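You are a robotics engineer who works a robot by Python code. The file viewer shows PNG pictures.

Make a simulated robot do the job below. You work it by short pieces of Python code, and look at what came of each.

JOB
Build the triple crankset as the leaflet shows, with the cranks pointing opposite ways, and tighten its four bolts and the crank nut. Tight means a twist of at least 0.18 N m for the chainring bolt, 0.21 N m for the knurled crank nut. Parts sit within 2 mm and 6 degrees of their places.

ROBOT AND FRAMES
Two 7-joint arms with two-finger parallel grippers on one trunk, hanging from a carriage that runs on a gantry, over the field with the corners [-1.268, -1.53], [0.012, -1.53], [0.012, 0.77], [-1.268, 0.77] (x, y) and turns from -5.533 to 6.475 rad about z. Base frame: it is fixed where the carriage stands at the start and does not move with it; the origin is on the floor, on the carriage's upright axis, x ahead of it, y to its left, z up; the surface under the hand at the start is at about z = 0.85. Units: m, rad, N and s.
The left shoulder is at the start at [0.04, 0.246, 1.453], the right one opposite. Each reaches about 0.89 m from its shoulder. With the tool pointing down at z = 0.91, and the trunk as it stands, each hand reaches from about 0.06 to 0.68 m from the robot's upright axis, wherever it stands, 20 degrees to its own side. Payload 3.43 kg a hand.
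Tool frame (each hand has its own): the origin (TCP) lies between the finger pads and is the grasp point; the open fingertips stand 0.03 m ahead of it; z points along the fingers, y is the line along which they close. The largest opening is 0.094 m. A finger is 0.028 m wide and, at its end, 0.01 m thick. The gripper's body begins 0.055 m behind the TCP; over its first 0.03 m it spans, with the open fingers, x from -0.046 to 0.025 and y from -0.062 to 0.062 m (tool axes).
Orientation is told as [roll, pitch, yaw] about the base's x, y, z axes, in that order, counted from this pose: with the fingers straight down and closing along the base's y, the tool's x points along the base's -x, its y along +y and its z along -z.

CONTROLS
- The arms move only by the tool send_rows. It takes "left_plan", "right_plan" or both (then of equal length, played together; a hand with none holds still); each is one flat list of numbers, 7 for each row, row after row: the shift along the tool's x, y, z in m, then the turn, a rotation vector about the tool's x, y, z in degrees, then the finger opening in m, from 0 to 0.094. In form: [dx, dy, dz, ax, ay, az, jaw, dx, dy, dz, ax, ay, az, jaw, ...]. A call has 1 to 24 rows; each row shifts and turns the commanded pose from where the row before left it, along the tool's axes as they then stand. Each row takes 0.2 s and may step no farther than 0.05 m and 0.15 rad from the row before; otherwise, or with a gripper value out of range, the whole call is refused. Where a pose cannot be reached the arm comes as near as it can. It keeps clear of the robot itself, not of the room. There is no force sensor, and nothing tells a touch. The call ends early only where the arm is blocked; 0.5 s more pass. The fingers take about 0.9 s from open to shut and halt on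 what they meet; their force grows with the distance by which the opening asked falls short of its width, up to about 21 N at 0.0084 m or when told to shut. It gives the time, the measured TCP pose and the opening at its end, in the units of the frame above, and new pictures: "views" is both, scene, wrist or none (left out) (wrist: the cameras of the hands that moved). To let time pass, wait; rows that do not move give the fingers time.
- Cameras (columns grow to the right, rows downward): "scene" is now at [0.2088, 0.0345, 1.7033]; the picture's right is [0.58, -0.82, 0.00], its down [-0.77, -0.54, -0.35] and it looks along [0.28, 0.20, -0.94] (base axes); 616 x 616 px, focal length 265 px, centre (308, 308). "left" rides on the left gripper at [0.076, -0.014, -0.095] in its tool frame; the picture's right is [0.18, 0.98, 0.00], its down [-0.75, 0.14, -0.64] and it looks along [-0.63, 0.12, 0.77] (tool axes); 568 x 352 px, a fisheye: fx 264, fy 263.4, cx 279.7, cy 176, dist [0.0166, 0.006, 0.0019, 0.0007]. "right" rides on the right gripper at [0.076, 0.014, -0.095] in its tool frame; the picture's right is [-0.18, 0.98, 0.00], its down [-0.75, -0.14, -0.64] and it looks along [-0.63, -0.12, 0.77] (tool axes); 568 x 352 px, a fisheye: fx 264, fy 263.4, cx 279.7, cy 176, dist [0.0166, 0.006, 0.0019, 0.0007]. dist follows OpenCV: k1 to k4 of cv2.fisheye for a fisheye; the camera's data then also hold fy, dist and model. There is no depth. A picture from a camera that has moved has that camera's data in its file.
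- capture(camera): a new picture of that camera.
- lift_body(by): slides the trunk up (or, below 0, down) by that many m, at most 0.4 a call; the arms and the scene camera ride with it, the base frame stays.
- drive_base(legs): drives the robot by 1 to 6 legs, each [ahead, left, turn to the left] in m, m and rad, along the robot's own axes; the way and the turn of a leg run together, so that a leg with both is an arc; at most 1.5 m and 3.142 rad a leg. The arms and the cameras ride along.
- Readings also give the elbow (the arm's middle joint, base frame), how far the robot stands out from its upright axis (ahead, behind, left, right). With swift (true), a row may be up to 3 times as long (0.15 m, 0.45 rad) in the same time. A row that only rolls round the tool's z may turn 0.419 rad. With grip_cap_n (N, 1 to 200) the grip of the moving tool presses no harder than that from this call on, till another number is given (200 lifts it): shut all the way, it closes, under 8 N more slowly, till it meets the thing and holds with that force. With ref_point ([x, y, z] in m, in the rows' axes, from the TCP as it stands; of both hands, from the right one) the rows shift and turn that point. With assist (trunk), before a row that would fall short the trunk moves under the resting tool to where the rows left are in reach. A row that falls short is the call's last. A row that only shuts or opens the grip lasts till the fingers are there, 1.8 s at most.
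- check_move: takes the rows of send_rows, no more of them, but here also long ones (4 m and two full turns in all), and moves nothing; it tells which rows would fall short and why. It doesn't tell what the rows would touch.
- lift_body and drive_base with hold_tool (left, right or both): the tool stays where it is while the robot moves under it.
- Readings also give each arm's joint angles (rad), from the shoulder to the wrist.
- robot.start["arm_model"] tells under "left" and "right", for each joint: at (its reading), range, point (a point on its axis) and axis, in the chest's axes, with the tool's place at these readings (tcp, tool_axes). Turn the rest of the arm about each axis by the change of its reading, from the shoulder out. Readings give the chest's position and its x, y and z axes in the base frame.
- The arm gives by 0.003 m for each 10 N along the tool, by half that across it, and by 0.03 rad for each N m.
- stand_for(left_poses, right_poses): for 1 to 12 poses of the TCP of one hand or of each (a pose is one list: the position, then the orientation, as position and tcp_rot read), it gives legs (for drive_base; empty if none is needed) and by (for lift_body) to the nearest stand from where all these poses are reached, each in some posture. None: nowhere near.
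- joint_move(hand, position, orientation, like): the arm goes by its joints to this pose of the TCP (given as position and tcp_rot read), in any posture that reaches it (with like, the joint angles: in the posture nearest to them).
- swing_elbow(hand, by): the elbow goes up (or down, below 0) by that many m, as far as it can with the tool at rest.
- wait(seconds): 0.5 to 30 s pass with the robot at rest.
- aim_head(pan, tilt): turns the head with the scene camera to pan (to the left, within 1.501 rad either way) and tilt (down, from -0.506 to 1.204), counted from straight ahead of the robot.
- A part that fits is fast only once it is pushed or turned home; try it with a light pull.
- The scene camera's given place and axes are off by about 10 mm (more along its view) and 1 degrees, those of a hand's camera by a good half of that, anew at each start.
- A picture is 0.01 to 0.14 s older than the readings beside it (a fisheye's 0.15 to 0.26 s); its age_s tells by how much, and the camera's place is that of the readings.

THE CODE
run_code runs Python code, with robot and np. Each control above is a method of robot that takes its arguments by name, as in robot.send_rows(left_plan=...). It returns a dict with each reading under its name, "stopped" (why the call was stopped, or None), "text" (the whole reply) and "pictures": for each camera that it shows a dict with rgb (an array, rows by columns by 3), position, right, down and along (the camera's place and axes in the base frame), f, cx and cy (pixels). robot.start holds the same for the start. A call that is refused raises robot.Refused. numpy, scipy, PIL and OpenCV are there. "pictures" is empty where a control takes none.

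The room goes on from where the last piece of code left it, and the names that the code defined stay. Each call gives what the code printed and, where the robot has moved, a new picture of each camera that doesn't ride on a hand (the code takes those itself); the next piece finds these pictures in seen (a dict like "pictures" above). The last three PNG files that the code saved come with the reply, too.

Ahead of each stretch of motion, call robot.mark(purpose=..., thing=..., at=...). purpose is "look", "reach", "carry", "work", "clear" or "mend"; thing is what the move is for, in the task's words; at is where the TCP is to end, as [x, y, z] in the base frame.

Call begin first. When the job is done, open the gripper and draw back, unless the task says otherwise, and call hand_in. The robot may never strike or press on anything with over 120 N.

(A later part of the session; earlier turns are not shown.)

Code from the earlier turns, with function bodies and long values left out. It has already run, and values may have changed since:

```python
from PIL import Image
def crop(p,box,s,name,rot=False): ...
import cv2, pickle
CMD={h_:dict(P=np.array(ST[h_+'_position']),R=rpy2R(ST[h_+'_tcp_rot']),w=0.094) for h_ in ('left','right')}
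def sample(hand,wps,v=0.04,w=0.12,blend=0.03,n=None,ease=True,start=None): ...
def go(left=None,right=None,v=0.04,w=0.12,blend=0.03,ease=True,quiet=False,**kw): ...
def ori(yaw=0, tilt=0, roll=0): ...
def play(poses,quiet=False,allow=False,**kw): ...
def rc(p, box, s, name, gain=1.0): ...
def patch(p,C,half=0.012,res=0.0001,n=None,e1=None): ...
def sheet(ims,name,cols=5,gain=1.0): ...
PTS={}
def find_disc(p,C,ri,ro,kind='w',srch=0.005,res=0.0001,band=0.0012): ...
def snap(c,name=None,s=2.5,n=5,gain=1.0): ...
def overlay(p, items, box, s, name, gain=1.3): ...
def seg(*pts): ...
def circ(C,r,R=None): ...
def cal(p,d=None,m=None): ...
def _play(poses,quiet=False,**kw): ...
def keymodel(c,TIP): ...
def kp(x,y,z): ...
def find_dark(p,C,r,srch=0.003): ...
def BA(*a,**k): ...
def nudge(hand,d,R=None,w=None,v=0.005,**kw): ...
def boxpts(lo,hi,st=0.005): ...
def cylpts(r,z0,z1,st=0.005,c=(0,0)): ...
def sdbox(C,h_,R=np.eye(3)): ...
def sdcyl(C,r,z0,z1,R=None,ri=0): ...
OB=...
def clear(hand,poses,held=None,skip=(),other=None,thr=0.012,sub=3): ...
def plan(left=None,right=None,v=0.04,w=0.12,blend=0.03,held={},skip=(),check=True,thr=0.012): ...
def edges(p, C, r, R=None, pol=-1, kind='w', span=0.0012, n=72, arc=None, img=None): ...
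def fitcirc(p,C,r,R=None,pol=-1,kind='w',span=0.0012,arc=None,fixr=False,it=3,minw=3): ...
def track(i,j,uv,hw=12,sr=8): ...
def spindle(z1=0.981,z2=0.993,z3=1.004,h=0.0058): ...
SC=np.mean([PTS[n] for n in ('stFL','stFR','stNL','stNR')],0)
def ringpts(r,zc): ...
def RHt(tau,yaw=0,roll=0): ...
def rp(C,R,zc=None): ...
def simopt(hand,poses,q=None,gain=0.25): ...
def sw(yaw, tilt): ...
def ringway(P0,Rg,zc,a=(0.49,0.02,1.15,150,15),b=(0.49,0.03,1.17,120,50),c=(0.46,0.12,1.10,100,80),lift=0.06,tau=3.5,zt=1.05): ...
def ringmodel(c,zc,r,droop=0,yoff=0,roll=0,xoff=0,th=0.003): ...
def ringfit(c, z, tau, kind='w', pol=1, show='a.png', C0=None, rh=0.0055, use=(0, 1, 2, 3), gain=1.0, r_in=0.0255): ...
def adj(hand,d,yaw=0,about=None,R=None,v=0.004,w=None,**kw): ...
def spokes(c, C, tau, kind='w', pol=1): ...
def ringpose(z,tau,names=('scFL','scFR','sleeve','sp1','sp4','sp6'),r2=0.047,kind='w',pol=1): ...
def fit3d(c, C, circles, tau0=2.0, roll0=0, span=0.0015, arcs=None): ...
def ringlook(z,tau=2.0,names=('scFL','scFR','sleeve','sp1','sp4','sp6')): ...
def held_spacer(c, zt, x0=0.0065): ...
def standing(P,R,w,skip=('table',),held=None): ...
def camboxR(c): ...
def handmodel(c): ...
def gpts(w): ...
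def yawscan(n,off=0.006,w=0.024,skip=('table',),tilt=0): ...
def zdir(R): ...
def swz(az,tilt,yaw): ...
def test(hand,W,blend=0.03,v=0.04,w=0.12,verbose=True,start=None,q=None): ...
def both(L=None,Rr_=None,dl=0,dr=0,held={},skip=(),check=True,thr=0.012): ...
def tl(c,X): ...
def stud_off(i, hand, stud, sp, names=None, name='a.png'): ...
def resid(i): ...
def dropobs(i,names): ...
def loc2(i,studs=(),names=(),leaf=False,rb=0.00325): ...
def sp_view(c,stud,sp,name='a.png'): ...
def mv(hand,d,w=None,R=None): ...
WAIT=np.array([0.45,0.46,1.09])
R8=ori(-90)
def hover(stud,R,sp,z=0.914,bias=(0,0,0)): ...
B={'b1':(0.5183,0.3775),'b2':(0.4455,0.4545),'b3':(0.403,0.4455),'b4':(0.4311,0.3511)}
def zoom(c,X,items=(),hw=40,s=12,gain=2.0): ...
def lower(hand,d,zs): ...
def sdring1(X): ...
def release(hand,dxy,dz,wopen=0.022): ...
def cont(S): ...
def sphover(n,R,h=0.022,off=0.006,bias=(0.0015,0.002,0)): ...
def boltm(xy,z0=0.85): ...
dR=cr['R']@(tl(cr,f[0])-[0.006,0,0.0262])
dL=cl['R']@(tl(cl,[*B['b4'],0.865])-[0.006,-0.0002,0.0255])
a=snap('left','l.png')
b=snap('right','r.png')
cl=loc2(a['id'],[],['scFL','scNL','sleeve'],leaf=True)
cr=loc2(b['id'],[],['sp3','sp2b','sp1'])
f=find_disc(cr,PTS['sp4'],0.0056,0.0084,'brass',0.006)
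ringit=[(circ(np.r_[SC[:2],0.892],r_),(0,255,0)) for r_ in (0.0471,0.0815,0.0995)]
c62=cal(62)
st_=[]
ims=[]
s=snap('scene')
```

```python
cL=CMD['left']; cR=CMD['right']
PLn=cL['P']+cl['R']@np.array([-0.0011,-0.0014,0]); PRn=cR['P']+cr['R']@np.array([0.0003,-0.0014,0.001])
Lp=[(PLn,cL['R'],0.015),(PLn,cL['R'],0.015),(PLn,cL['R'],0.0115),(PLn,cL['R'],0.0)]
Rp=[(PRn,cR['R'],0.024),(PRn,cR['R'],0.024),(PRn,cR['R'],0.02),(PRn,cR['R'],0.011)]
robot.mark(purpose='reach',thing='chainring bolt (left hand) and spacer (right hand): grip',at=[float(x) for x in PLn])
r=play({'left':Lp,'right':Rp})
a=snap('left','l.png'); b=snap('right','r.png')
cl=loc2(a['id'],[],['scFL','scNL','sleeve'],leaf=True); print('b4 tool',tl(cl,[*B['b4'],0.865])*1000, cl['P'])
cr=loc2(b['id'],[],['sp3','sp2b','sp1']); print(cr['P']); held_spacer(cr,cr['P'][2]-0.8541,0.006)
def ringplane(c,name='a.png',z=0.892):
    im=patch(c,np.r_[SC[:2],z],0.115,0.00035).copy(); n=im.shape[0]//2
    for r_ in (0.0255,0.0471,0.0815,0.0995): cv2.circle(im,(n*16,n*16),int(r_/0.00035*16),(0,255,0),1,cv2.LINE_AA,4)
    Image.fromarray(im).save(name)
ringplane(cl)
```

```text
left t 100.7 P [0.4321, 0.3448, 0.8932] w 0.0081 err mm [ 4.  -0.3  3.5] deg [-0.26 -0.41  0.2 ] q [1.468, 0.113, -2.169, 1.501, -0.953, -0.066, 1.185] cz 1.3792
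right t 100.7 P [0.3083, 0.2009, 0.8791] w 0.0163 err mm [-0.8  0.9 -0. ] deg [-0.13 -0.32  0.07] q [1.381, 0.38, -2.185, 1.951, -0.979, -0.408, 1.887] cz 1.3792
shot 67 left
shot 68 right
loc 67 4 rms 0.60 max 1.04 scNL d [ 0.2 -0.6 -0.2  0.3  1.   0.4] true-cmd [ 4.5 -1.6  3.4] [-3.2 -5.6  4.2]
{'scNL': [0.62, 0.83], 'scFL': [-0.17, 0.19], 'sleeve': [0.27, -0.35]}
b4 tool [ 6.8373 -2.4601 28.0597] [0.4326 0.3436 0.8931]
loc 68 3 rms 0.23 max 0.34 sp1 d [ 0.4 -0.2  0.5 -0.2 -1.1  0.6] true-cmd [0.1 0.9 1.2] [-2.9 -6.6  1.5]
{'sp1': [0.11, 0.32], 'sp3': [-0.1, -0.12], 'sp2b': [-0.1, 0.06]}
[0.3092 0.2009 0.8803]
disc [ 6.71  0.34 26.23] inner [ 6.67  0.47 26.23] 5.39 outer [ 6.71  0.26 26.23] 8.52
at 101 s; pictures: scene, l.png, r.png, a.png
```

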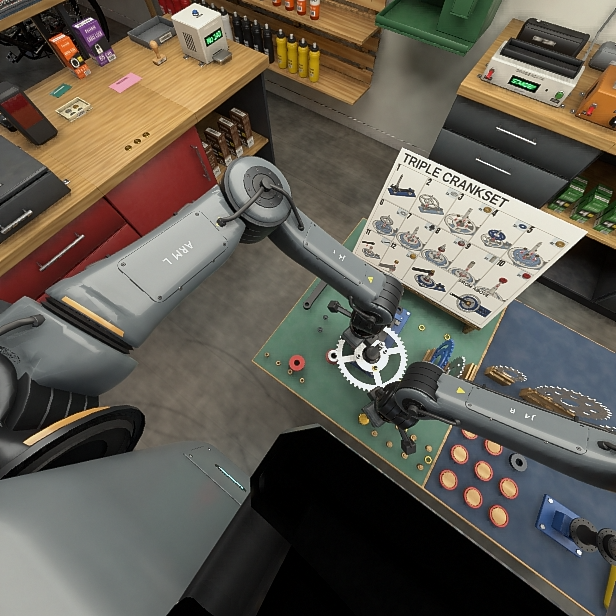

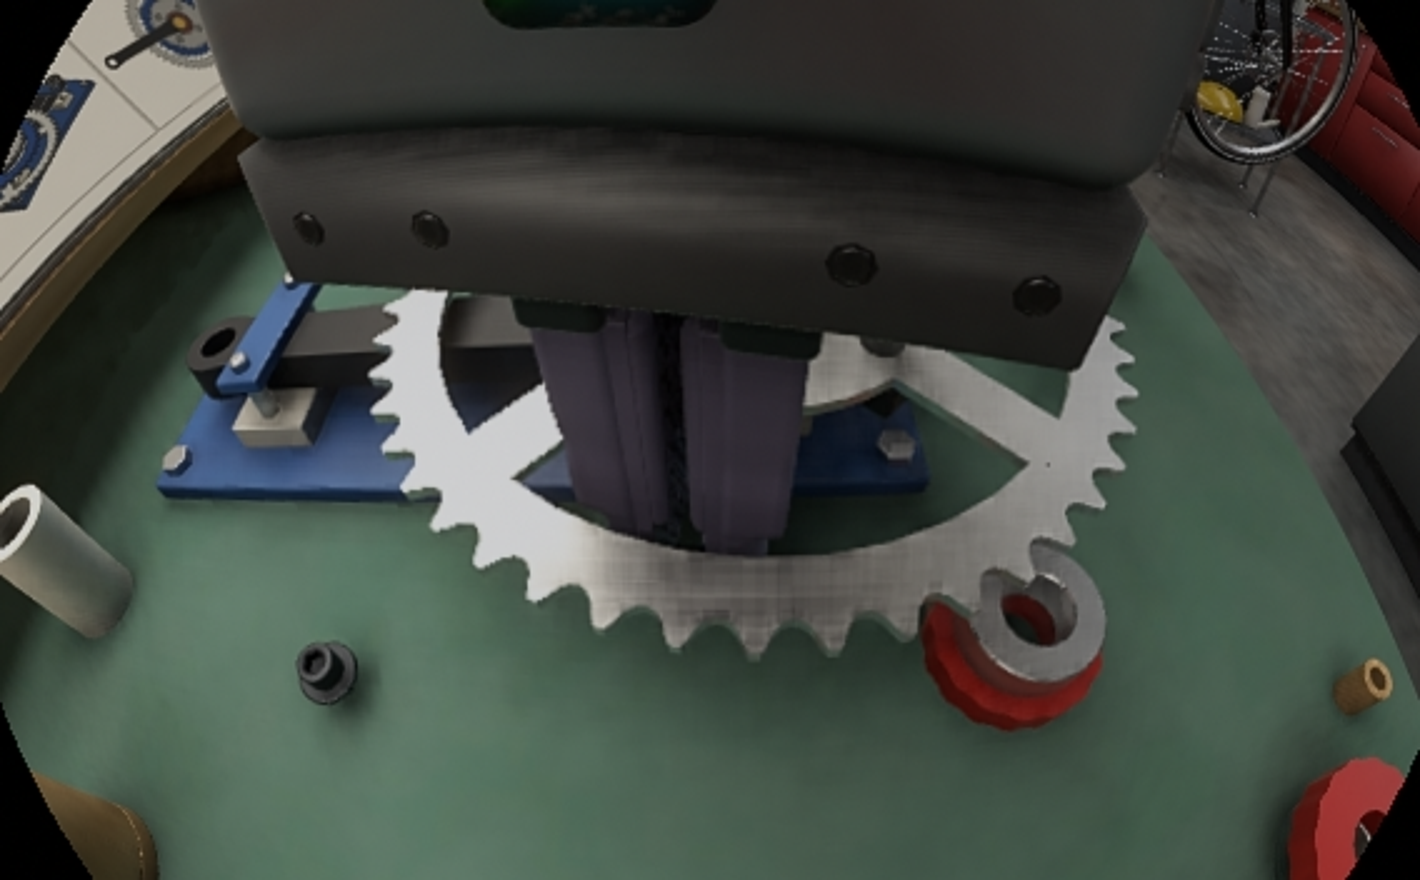

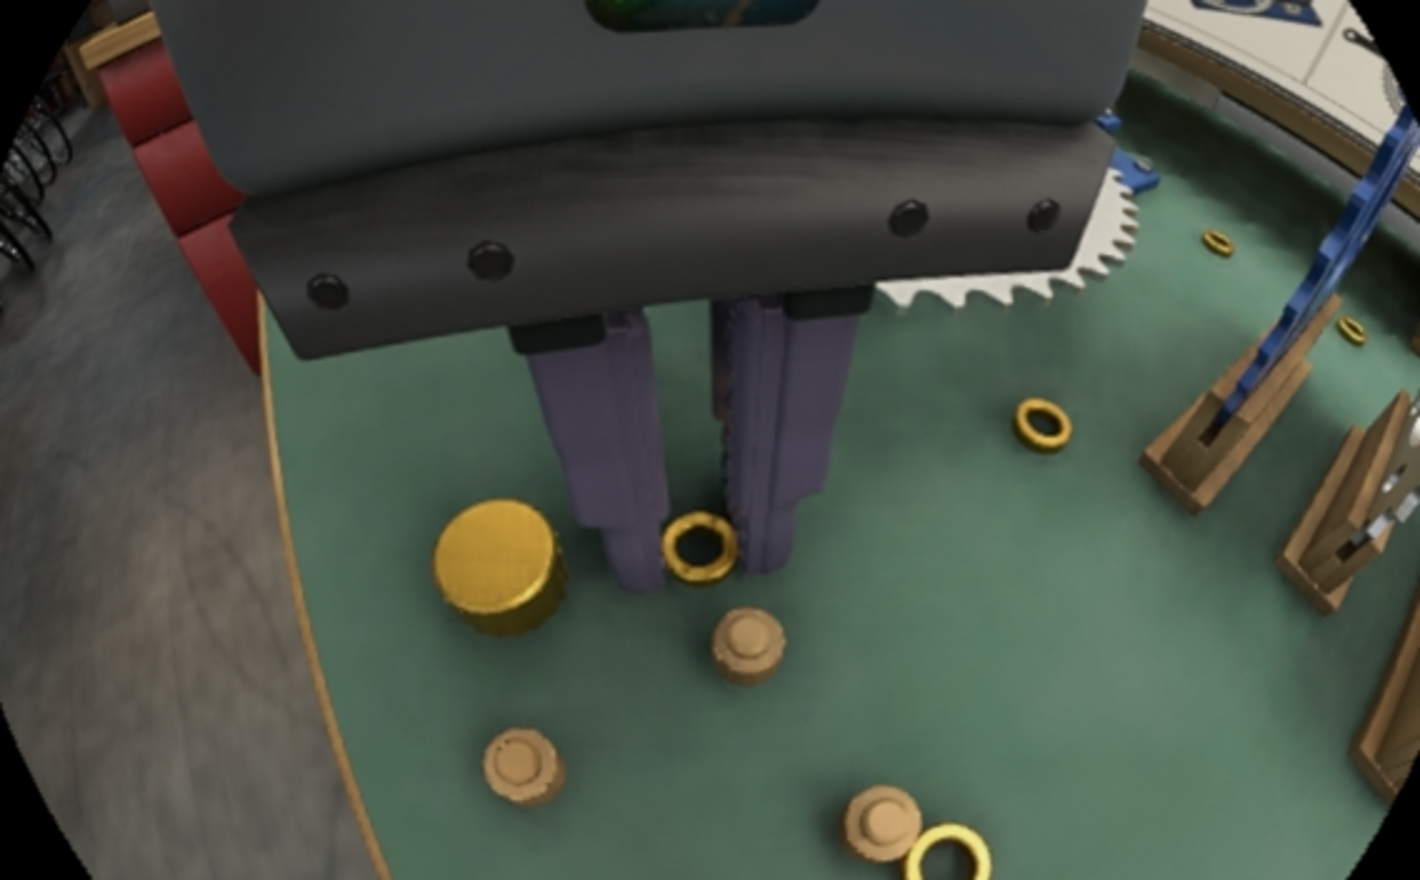

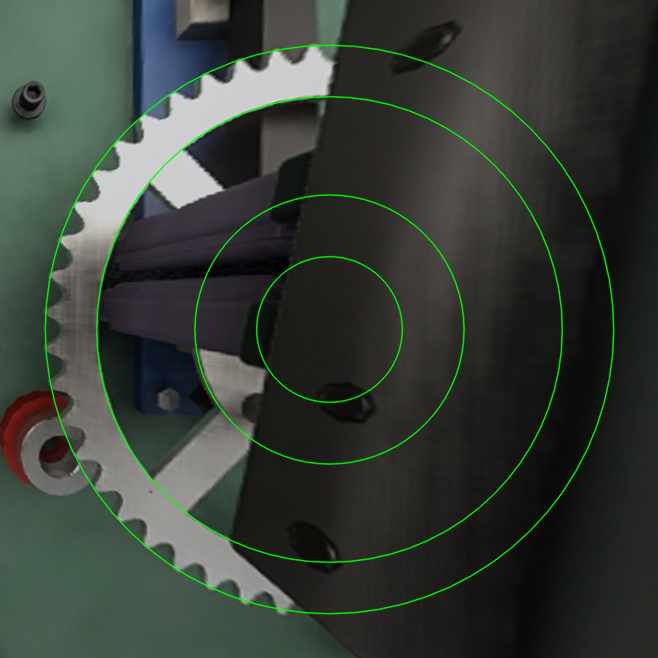

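```python
cL=CMD['left']
Lp=[(cL['P']+np.array(d)/1000,cL['R'],0.0) for d in ([2,0,3.5],[2,0.3,8],[1,0.5,18],[0.5,0.8,29],[0.5,0.8,35])]
robot.mark(purpose='carry',thing='chainring bolt out through the window of the large ring',at=[float(x) for x in Lp[-1][0]])
r=play({'left':Lp})
a=snap('left','l.png',gain=1.3)
cl=loc2(a['id'],['stNL'],['scFL','scNL','sleeve'],leaf=True); print(cl['P'])
rc(a,(560,440,840,680),10,'b.png',2.5); ringplane(cl)
```

```text
left t 102.2 P [0.4309, 0.3445, 0.9234] w 0.008 err mm [ 2.3 -1.4 -1.3] deg [0.16 0.2  0.2 ] q [1.522, 0.136, -2.129, 1.566, -1.009, -0.044, 1.215] cz 1.3792
shot 69 left
loc 69 7 rms 0.31 max 0.72 scNL d [ 0.7 -0.7 -0.9 -0.3 -0.2 -0.8] true-cmd [ 2.5 -2.5 -0.8] [2.3 2.6 0.3]
{'stNL': [0.23, -0.29], 'scNL': [-0.18, 0.69], 'scFL': [-0.04, 0.08], 'sleeve': [-0.02, -0.01]}
[0.4311 0.3434 0.9239]
at 102 s; pictures: scene, l.png, b.png, a.png
```

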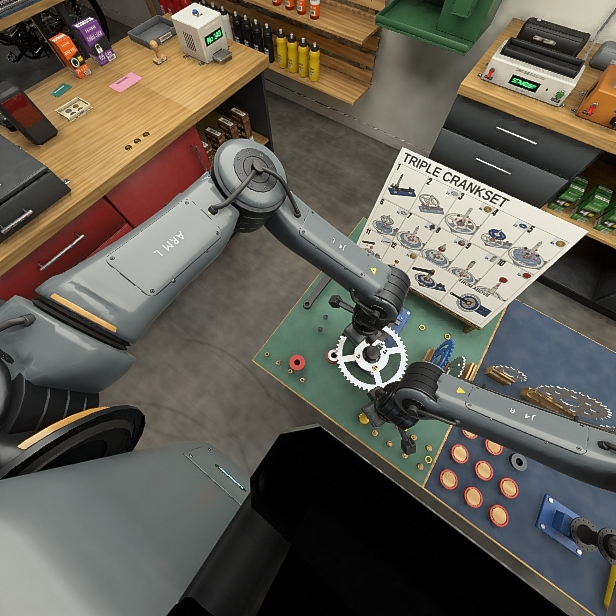

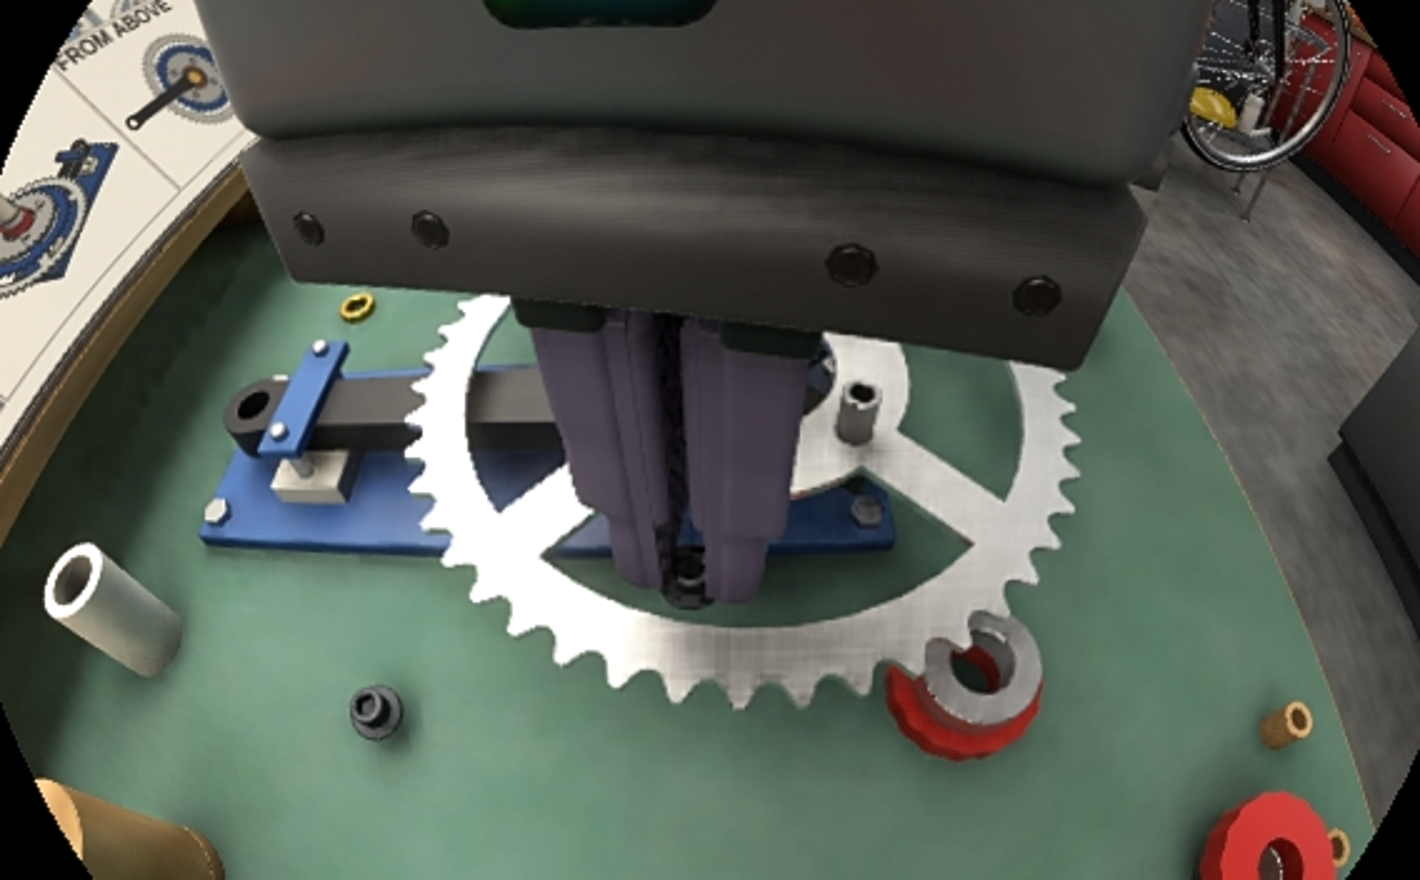

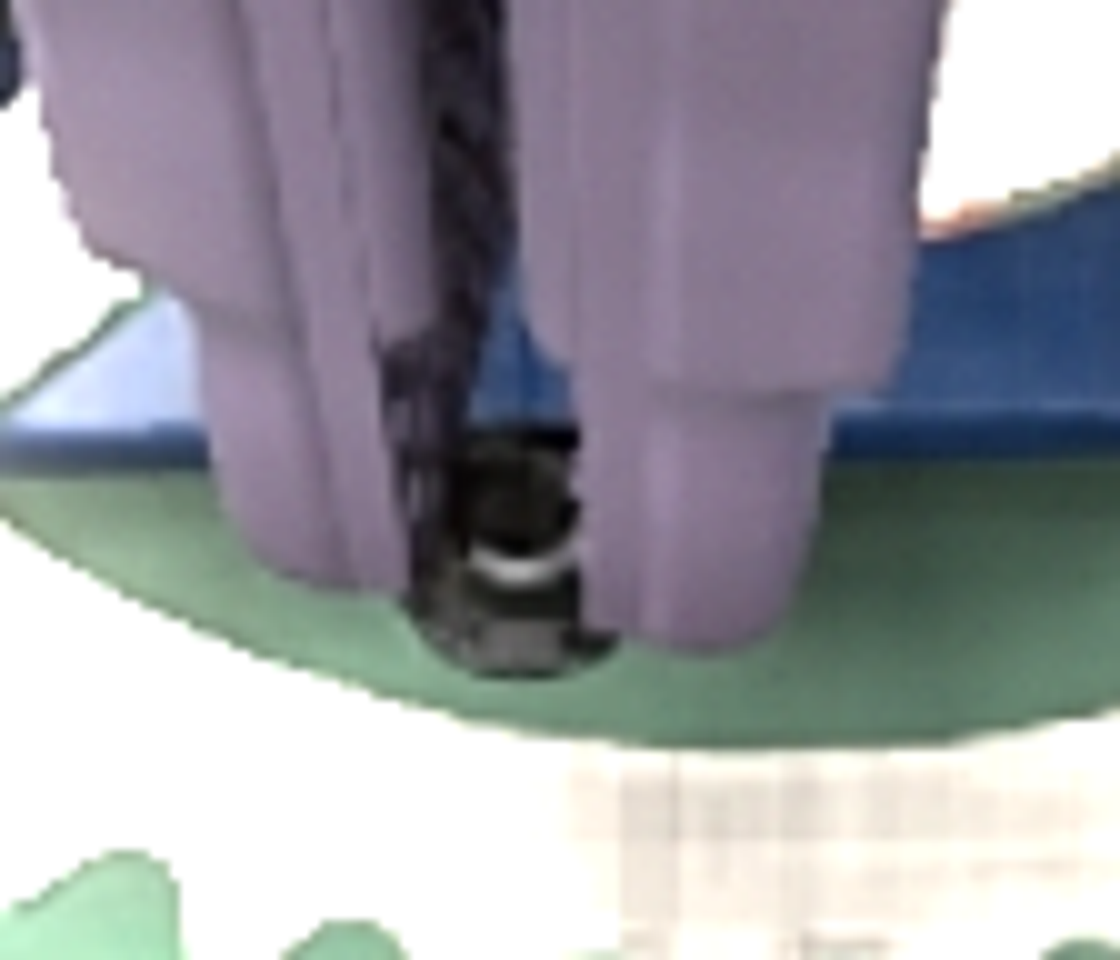

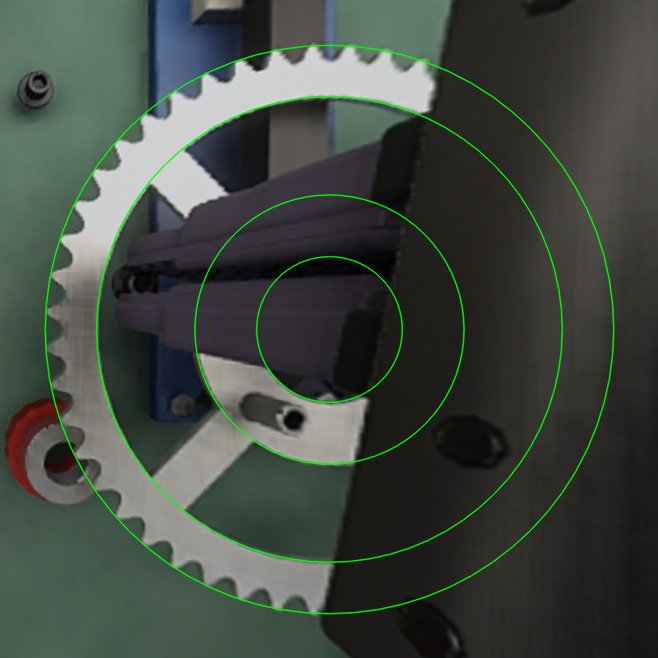

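```python
OB.pop('b4'); cL=CMD['left']; cR=CMD['right']
SL=sample('left',[(cL['P']+[0.001,0.002,0.05],cL['R']),(cL['P']+[0.006,0.03,0.12],ori(-98)),(WAIT,R8)],0.04,0.12,0.04)
RN=ori(113); HN=hover('stNL',RN,np.array([0.0064,0.0003,0.0262]),bias=(0.001,0.002,0.0005))
SR=sample('right',[(cR['P']+[0,0,0.05],cR['R']),((0.335,0.235,1.02),ori(92)),(HN+[-0.008,-0.004,0.11],RN),(HN+[0,0,0.07],RN),(HN,RN)],0.04,0.12,0.04)
print(len(SL),len(SR)); PS=both(SL,SR,skip=('table',))
```

```text
7 12
left 12 rows; near: {'spindle': (0.0089, 'motor', 1), 'ring1': (0.0102, 'tip', 1)}
right 12 rows; near: {'peg7': (0.0059, 'tip', 1), 'thread': (0.0101, 'housing', 12), 'spindle': (0.0066, 'rail', 12), 'stNL': (0.0017, 'tip', 12), 'hub': (0.0091, 'tip', 12)}
every row is in reach
at 102 s; pictures: scene
```

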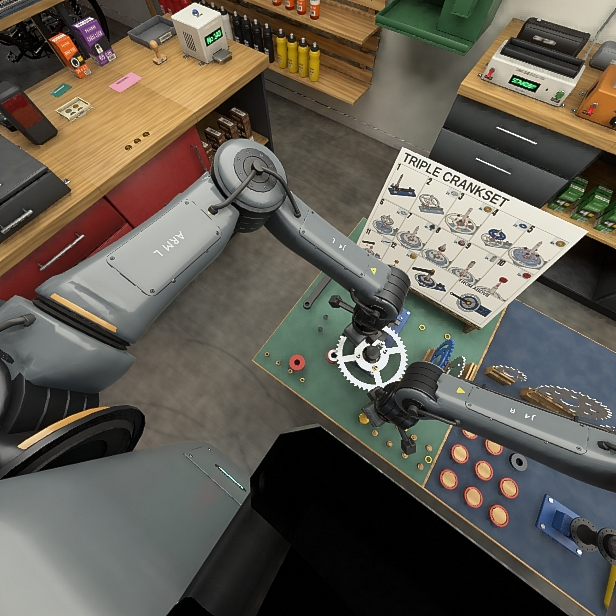

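```python
robot.mark(purpose='carry',thing='spacer to the near left stud (left hand takes the bolt aside)',at=[float(x) for x in HN])
r=play(PS)
b=snap('right','r.png'); cr=loc2(b['id'],['stFL','stNR','stFR'],[]); s_=held_spacer(cr,0.026,0.0062); dR=sp_view(cr,'stNL',s_)
```

```text
left t 105.5 P [0.4501, 0.4605, 1.09] w 0.008 err mm [0.1 0.5 0. ] deg [0.11 0.06 0.39] q [1.836, 0.536, -2.0, 1.897, -1.227, 0.126, 1.337] cz 1.3824
right t 105.5 P [0.3873, 0.3183, 0.9403] w 0.0163 err mm [-0.   3.5  0.6] deg [ 0.23 -0.09 -0.24] q [1.529, 0.063, -2.098, 1.66, -1.044, -0.089, 1.19] cz 1.3824
shot 70 right
loc 70 3 rms 0.13 max 0.18 stNR d [-0.6 -1.9 -0.  -0.4  0.1  0.3] true-cmd [-0.2  1.5  0.4] [ 4.1 -1.6 -3.3]
{'stFL': [0.09, 0.01], 'stNR': [0.1, -0.15], 'stFR': [-0.1, 0.02]}
disc [ 7.69  1.52 25.99] inner [ 7.85  0.59 25.99] 6.14 outer [ 7.9   0.73 25.99] 7.64
stud - spacer mm [ 1.78  2.04 -7.1 ]
at 106 s; pictures: scene, r.png, a.png
```

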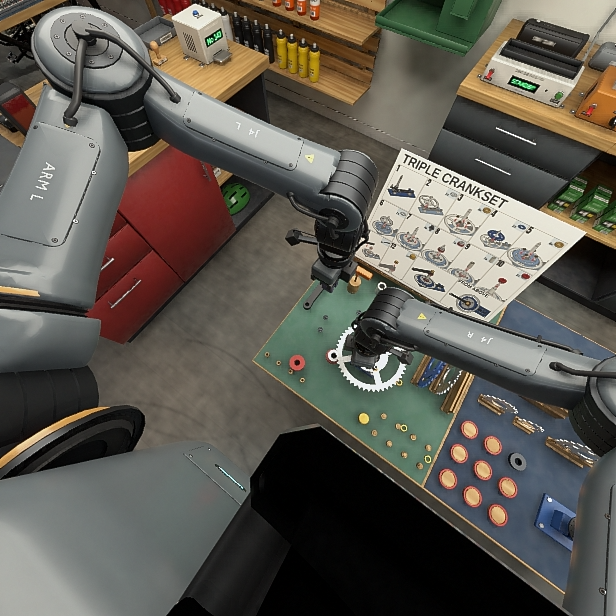

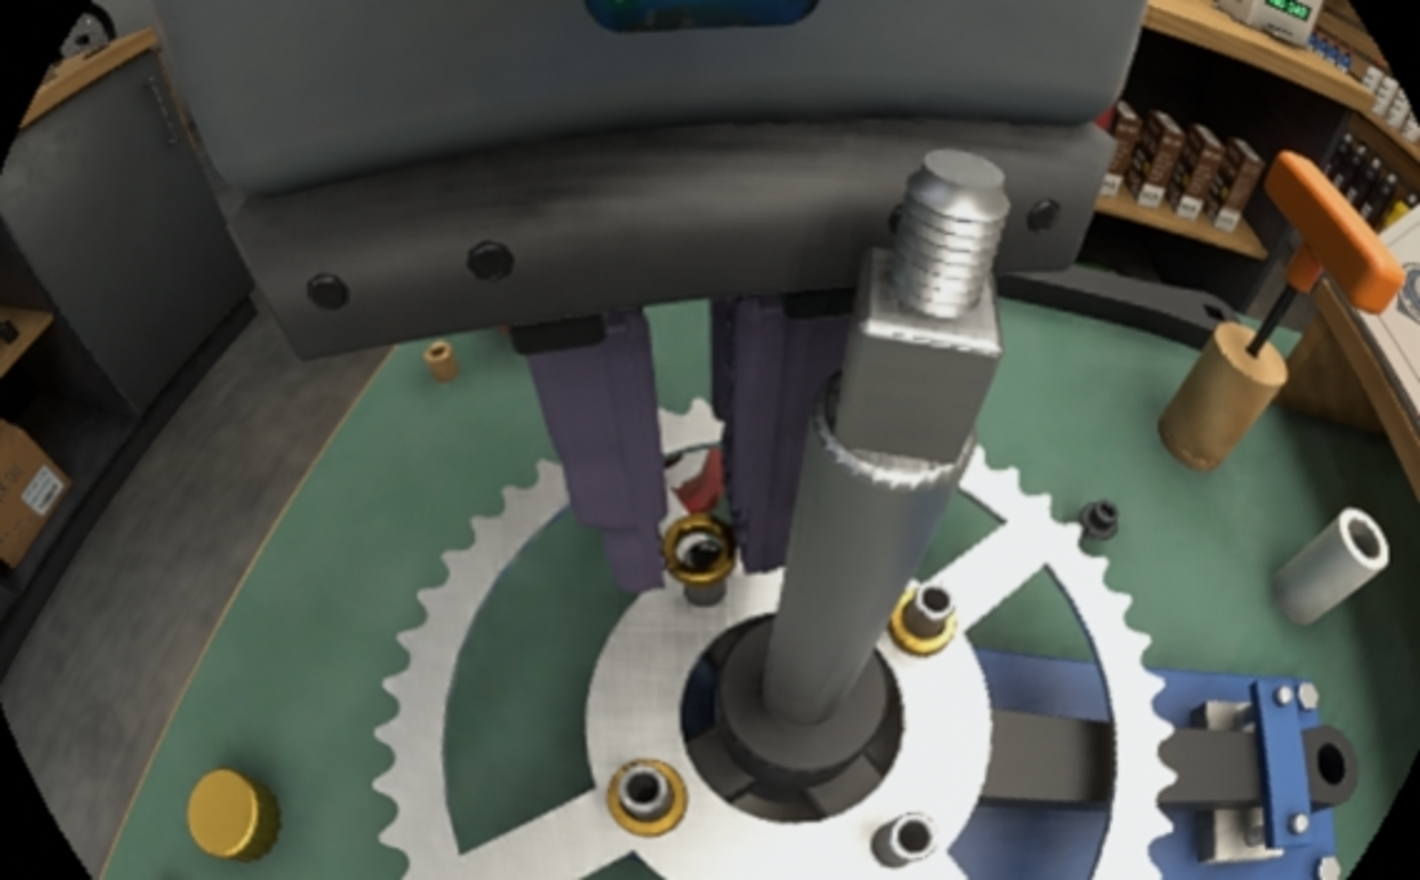

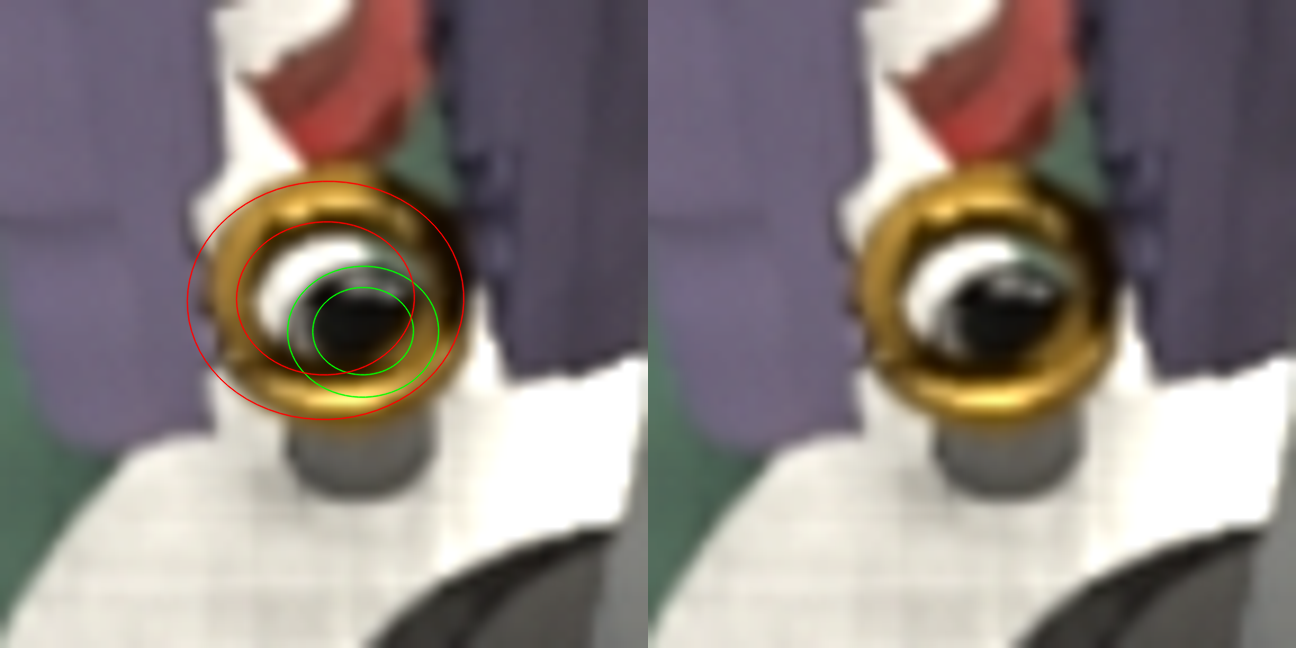

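```python
SPR=np.array([0.0067,0.00035,0.0262]); dR=sp_view(cr,'stNL',SPR,'b.png')
gap=-dR[2]-0.004
Rp=lower('right',dR*0.85,[-0.0007,-(gap-0.0012),-(gap+0.0005),-(gap+0.003),-(gap+0.0065)])
robot.mark(purpose='carry',thing='spacer onto the near left stud',at=[float(x) for x in Rp[-1][0]])
r=play({'right':Rp})
b=snap('right'); cr=loc2(b['id'],['stFL','stNR','stFR'],[]); dR=sp_view(cr,'stNL',SPR)
```

```text
stud - spacer mm [ 1.09  0.67 -6.9 ]
right t 106.8 P [0.3875, 0.318, 0.9321] w 0.0163 err mm [-0.7  2.7  1.8] deg [ 0.23 -0.09 -0.24] q [1.511, 0.058, -2.107, 1.639, -1.033, -0.094, 1.178] cz 1.3824
shot 71 right
loc 71 3 rms 0.14 max 0.18 stFR d [ 0.6 -0.7  0.4 -0.3 -0.2  0.6] true-cmd [0.4 2.  2.4] [ 4.3 -2.2 -4.4]
{'stFL': [0.01, -0.05], 'stNR': [0.11, -0.08], 'stFR': [-0.15, 0.1]}
stud - spacer mm [-0.4  -0.34  0.47]
at 107 s; pictures: scene, b.png, a.png
```

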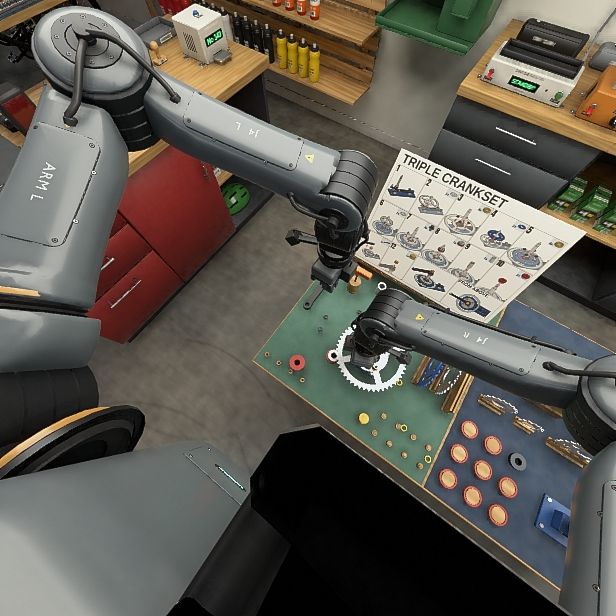

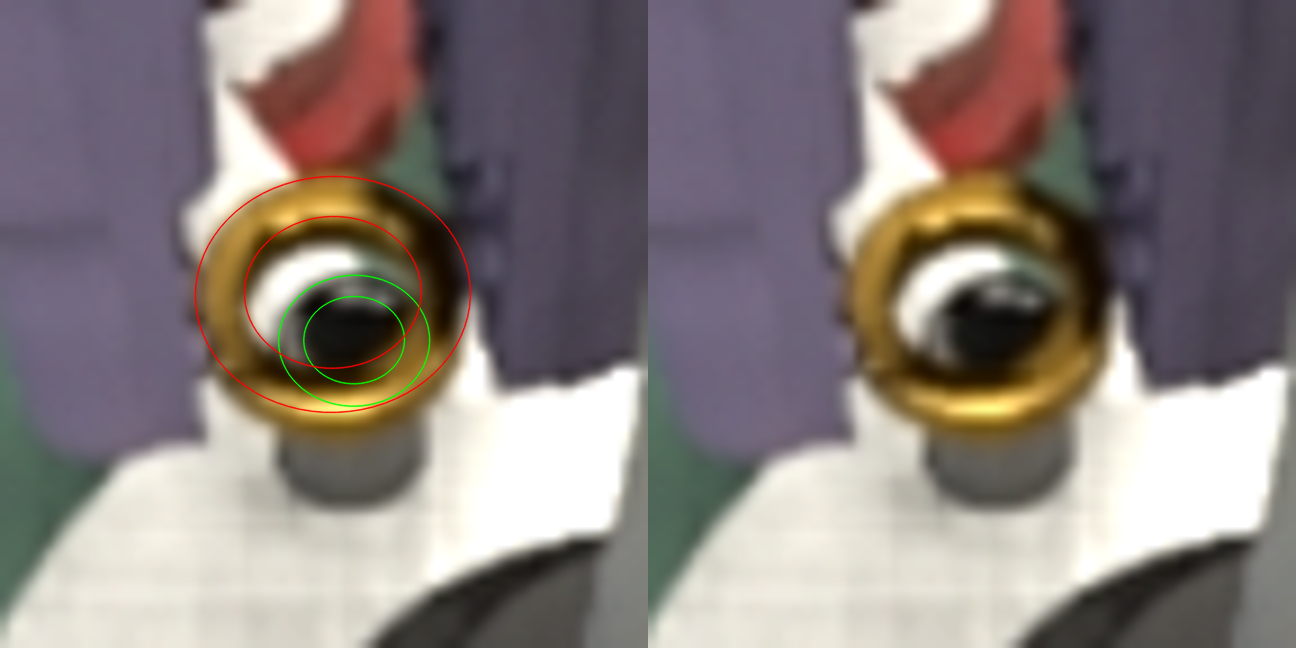

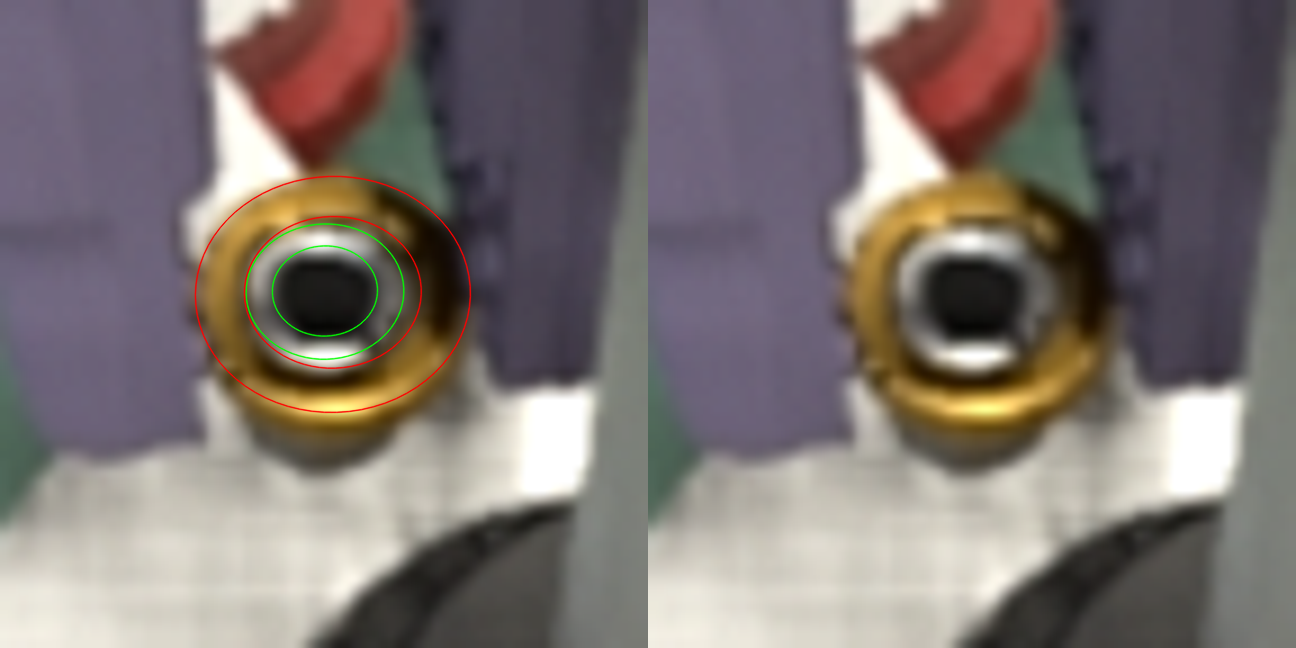

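```python
rel=release('right',(-0.0003,-0.0002),0.0065); cR=CMD['right']
R2=ori(266); H2=sphover('sp2b',R2,bias=(0.001,0.0015,0))
SR=rel+sample('right',[(rel[-1][0]+[0,0,0.06],cR['R']),(rel[-1][0]+[-0.004,0.0,0.145],ori(135)),((0.48,0.255,1.08),ori(195)),((H2[0]-0.012,H2[1]+0.006,1.045),ori(255),0.024),(H2+[0,0,0.05],R2),(H2,R2)],0.04,0.14,0.04,start=cont(rel))
PS=both(None,SR,skip=('table',)); print(np.round(simopt('right',SR)[-1],2))
```

```text
right 28 rows; near: {'spindle': (0.0057, 'housing', 4), 'hub': (0.0092, 'tip', 5), 'stNL': (0.0, 'tip', 1), 'spider135': (0.0038, 'tip', 2), 'thread': (0.0043, 'cam', 2), 'ring1': (0.0018, 'tip', 2), 'ringB': (0.0118, 'motor', 28)}
every row is in reach
[ 1.38  0.13 -2.02  0.87 -1.09  0.15 -2.25]
at 107 s; pictures: scene
```

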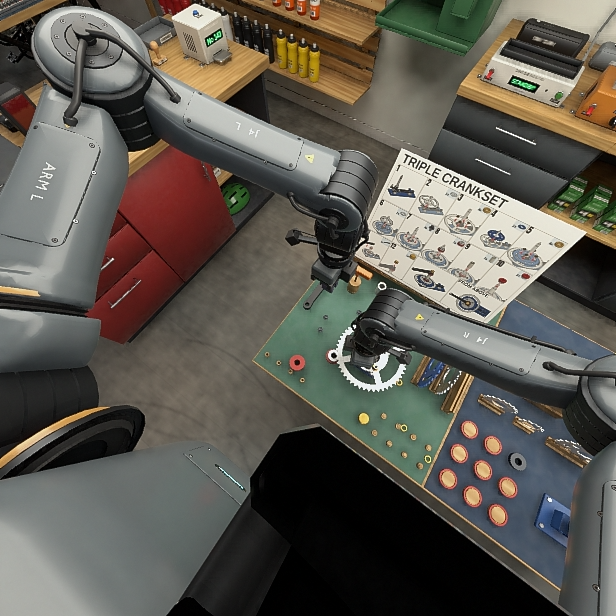

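```python
robot.mark(purpose='clear',thing='spacer on the near left stud',at=[float(x) for x in rel[-1][0]])
r=play({'right':SR[:4]},quiet=True)
robot.mark(purpose='reach',thing='fourth spacer',at=[float(x) for x in H2])
r=play({'right':SR[4:]})
b=snap('right','r.png'); cr=loc2(b['id'],[],['scFR','scFL','sleeve'],leaf=True)
f=find_disc(cr,PTS['sp2b'],0.0056,0.0084,'brass',0.006); print('tool',tl(cr,f[0])*1000, cr['P'],f[0])
```

```text
right t 113.9 P [0.5892, 0.1903, 0.9029] w 0.0245 err mm [2.1 0.6 0.6] deg [0.35 0.03 0.09] q [1.47, 0.099, -2.238, 0.939, -0.939, 0.293, -2.098] cz 1.3721
shot 72 right
fail scFL 72
fail sleeve 72
loc 72 1 rms 0.20 max 0.20 scFR d [-1.4  0.2 -0.   0.   0.3  0.5] true-cmd [0.6 1.3 1.2] [4.4 1.1 0.9]
{'scFR': [-0.2, 0.02]}
tool [ 6.2927  0.8157 49.4458] [0.5876 0.191  0.9035] [0.5888 0.1974 0.8541]
at 114 s; pictures: scene, r.png
```

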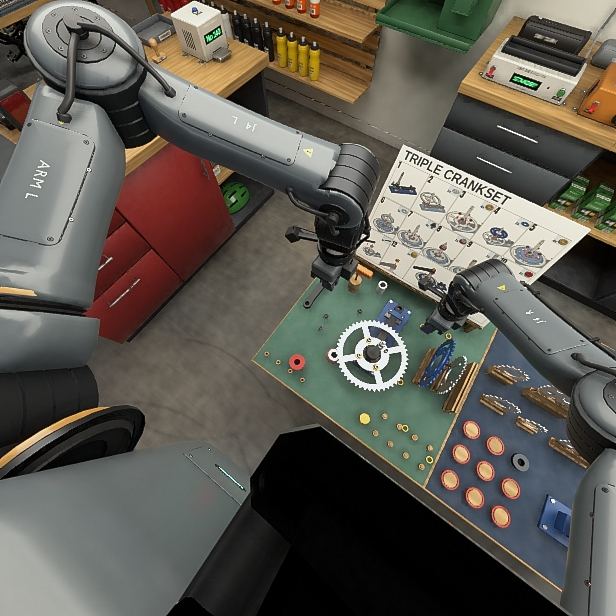

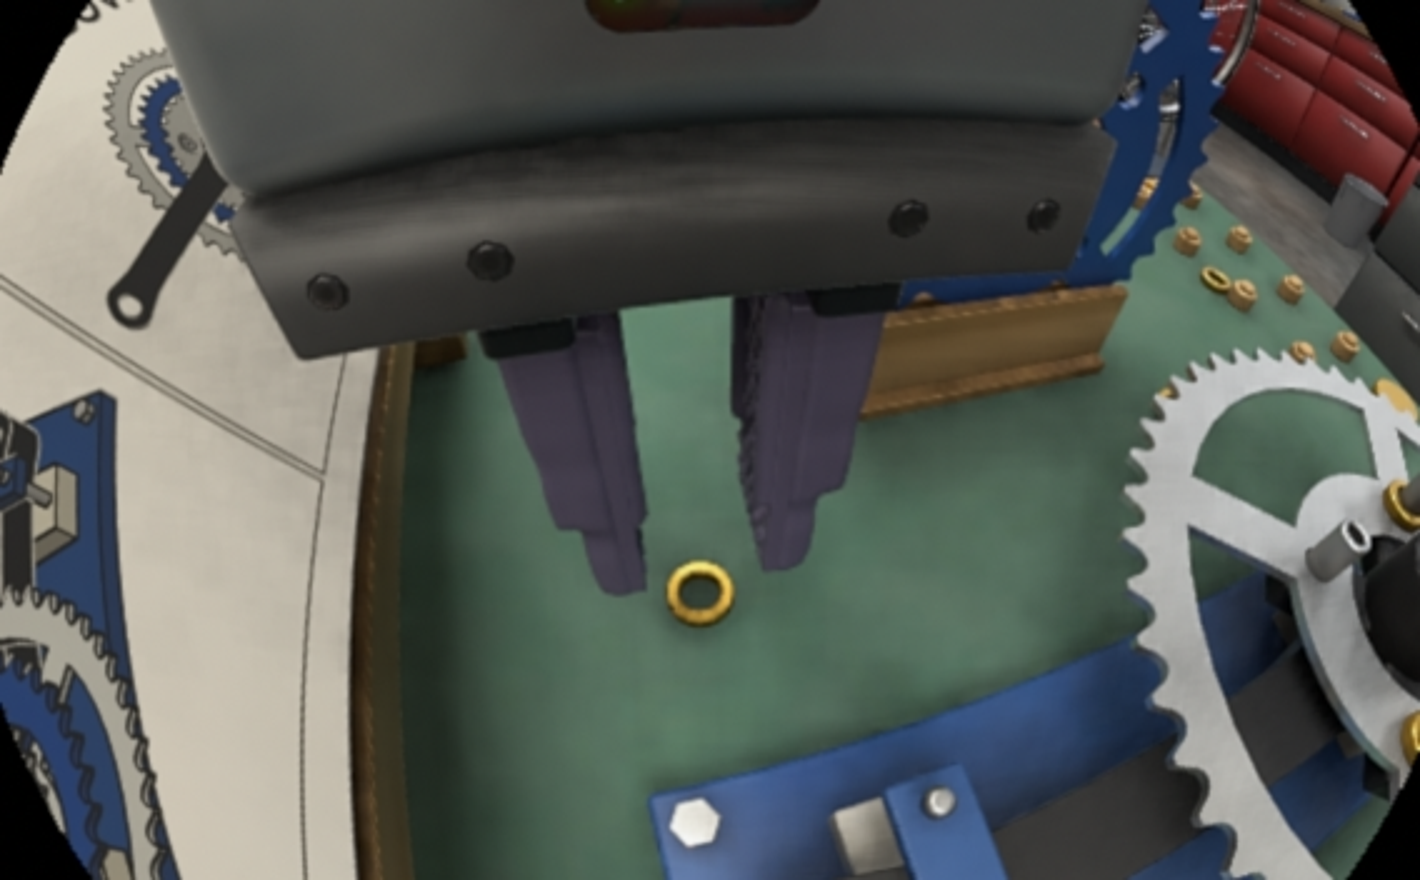

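```python
def pick_sp(hand,c,X,off=0.006,extra=0.0009,wc=0.011):
    d=c['R']@(tl(c,X)-[off,0.0003,0.0262-extra]); k=CMD[hand]; P=k['P']+d
    S=sample(hand,[(P,k['R'])],0.012); S+=[(P,k['R'],k['w']),(P,k['R'],0.02),(P,k['R'],wc)]
    return S
S=pick_sp('right',cr,f[0])
robot.mark(purpose='reach',thing='fourth spacer: grip',at=[float(x) for x in S[-1][0]])
r=play({'right':S})
b=snap('right','r.png'); cr=loc2(b['id'],[],['scFR'],leaf=False); print(cr['P']); SPR=held_spacer(cr,cr['P'][2]-0.8541,0.006)
```

```text
right t 116.5 P [0.5891, 0.1926, 0.8798] w 0.0162 err mm [1.5 2.5 1.6] deg [0.29 0.04 0.09] q [1.398, 0.068, -2.217, 0.834, -0.944, 0.283, -2.152] cz 1.3723
shot 73 right
loc 73 1 rms 0.13 max 0.13 scFR d [-0.9 -0.7  0.1 -0.   0.1  0.3] true-cmd [0.9 1.4 2.3] [4.4 0.3 1.8]
{'scFR': [-0.09, 0.1]}
[0.5885 0.1915 0.8804]
disc [ 5.42  0.35 26.32] inner [ 5.4   0.37 26.32] 5.65 outer [ 5.28  0.36 26.32] 8.27
at 117 s; pictures: scene, r.png
```

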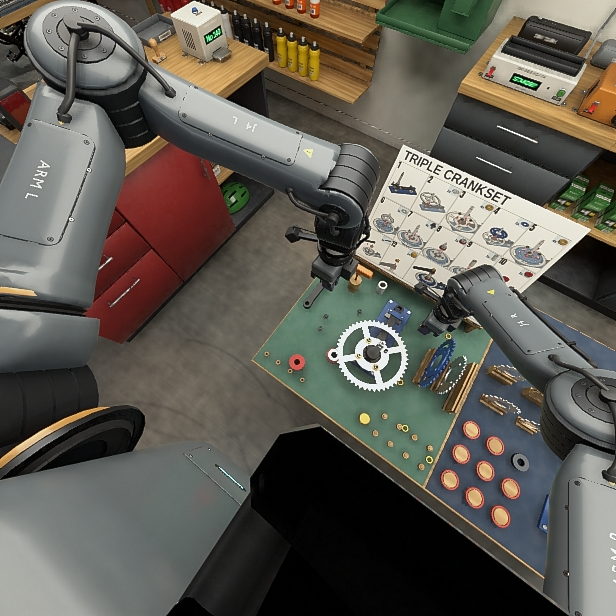

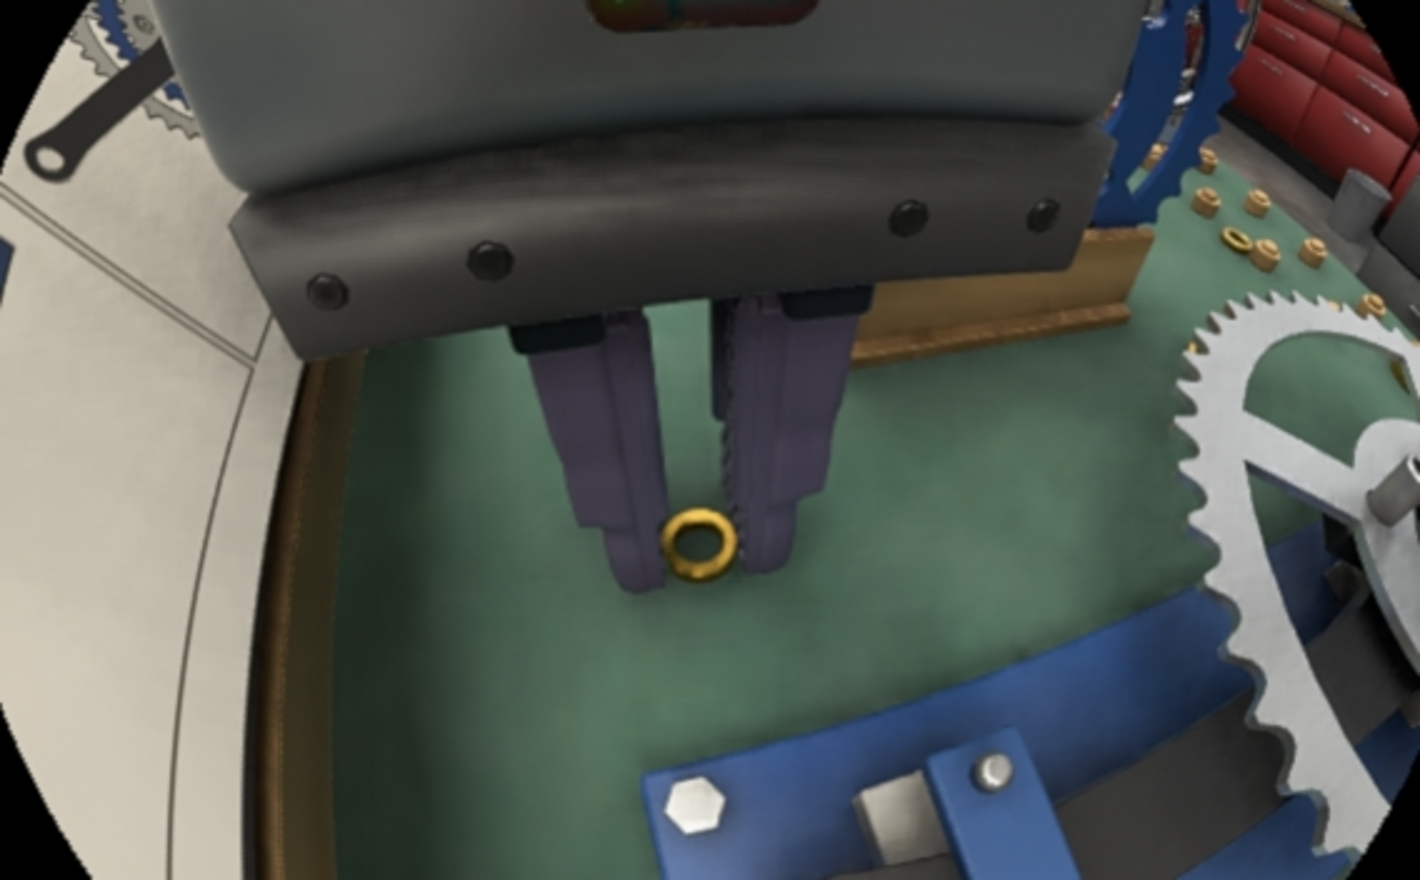

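```python
cR=CMD['right']; RFR=ori(293); HF=hover('stFR',RFR,SPR,bias=(0.0005,0.0015,0.0005))
SR=sample('right',[(cR['P']+[0,0,0.045],cR['R']),((0.54,0.215,1.0),ori(275)),(HF+[0.004,-0.002,0.075],RFR),(HF+[0,0,0.04],RFR),(HF,RFR)],0.035,0.12,0.04)
PS=both(None,SR,skip=('table',))
```

```text
right 10 rows; near: {'ringB': (0.0085, 'motor', 1), 'spindle': (0.0082, 'rail', 10), 'stFR': (0.0018, 'tip', 10), 'hub': (0.0107, 'tip', 10), 'thread': (0.0118, 'housing', 10)}
every row is in reach
at 117 s; pictures: scene
```

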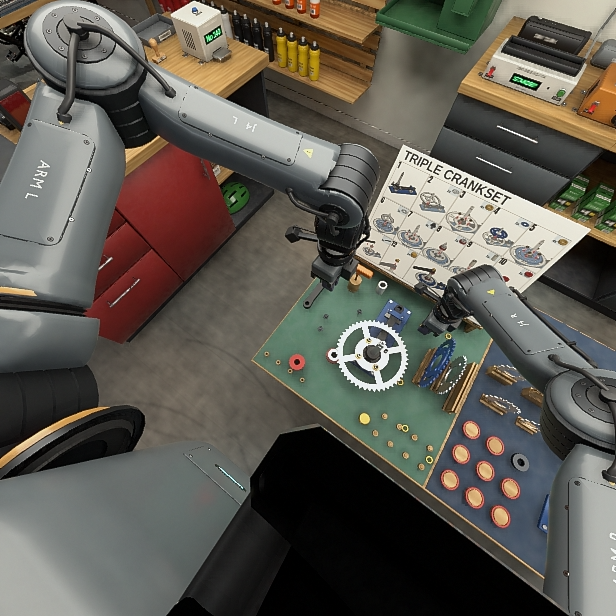

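```python
robot.mark(purpose='carry',thing='spacer to the far right stud',at=[float(x) for x in HF])
r=play(PS)
b=snap('right','r.png'); cr=loc2(b['id'],['stFL','stNR','stNL'],[]); s_=held_spacer(cr,0.0263,0.0054); dR=sp_view(cr,'stFR',SPR)
```

```text
right t 119.0 P [0.4467, 0.2512, 0.9397] w 0.0162 err mm [ 1.2  0.6 -0.1] deg [ 0.01 -0.31 -0.09] q [1.583, 0.209, -2.136, 1.616, -1.005, -0.017, -2.14] cz 1.3723
shot 74 right
loc 74 3 rms 0.09 max 0.12 stNL d [-0.2 -1.3 -0.3 -0.3  0.   0.7] true-cmd [1.1 0.7 0.1] [-0.  -5.  -0.4]
{'stFL': [-0.07, -0.06], 'stNL': [0.06, 0.11], 'stNR': [0.01, 0.02]}
disc [ 5.25  0.42 26.3 ] inner [ 5.32  0.3  26.3 ] 5.6 outer [ 5.24  0.36 26.3 ] 8.2
stud - spacer mm [-0.74  0.84 -6.56]
at 119 s; pictures: scene, r.png, a.png
```

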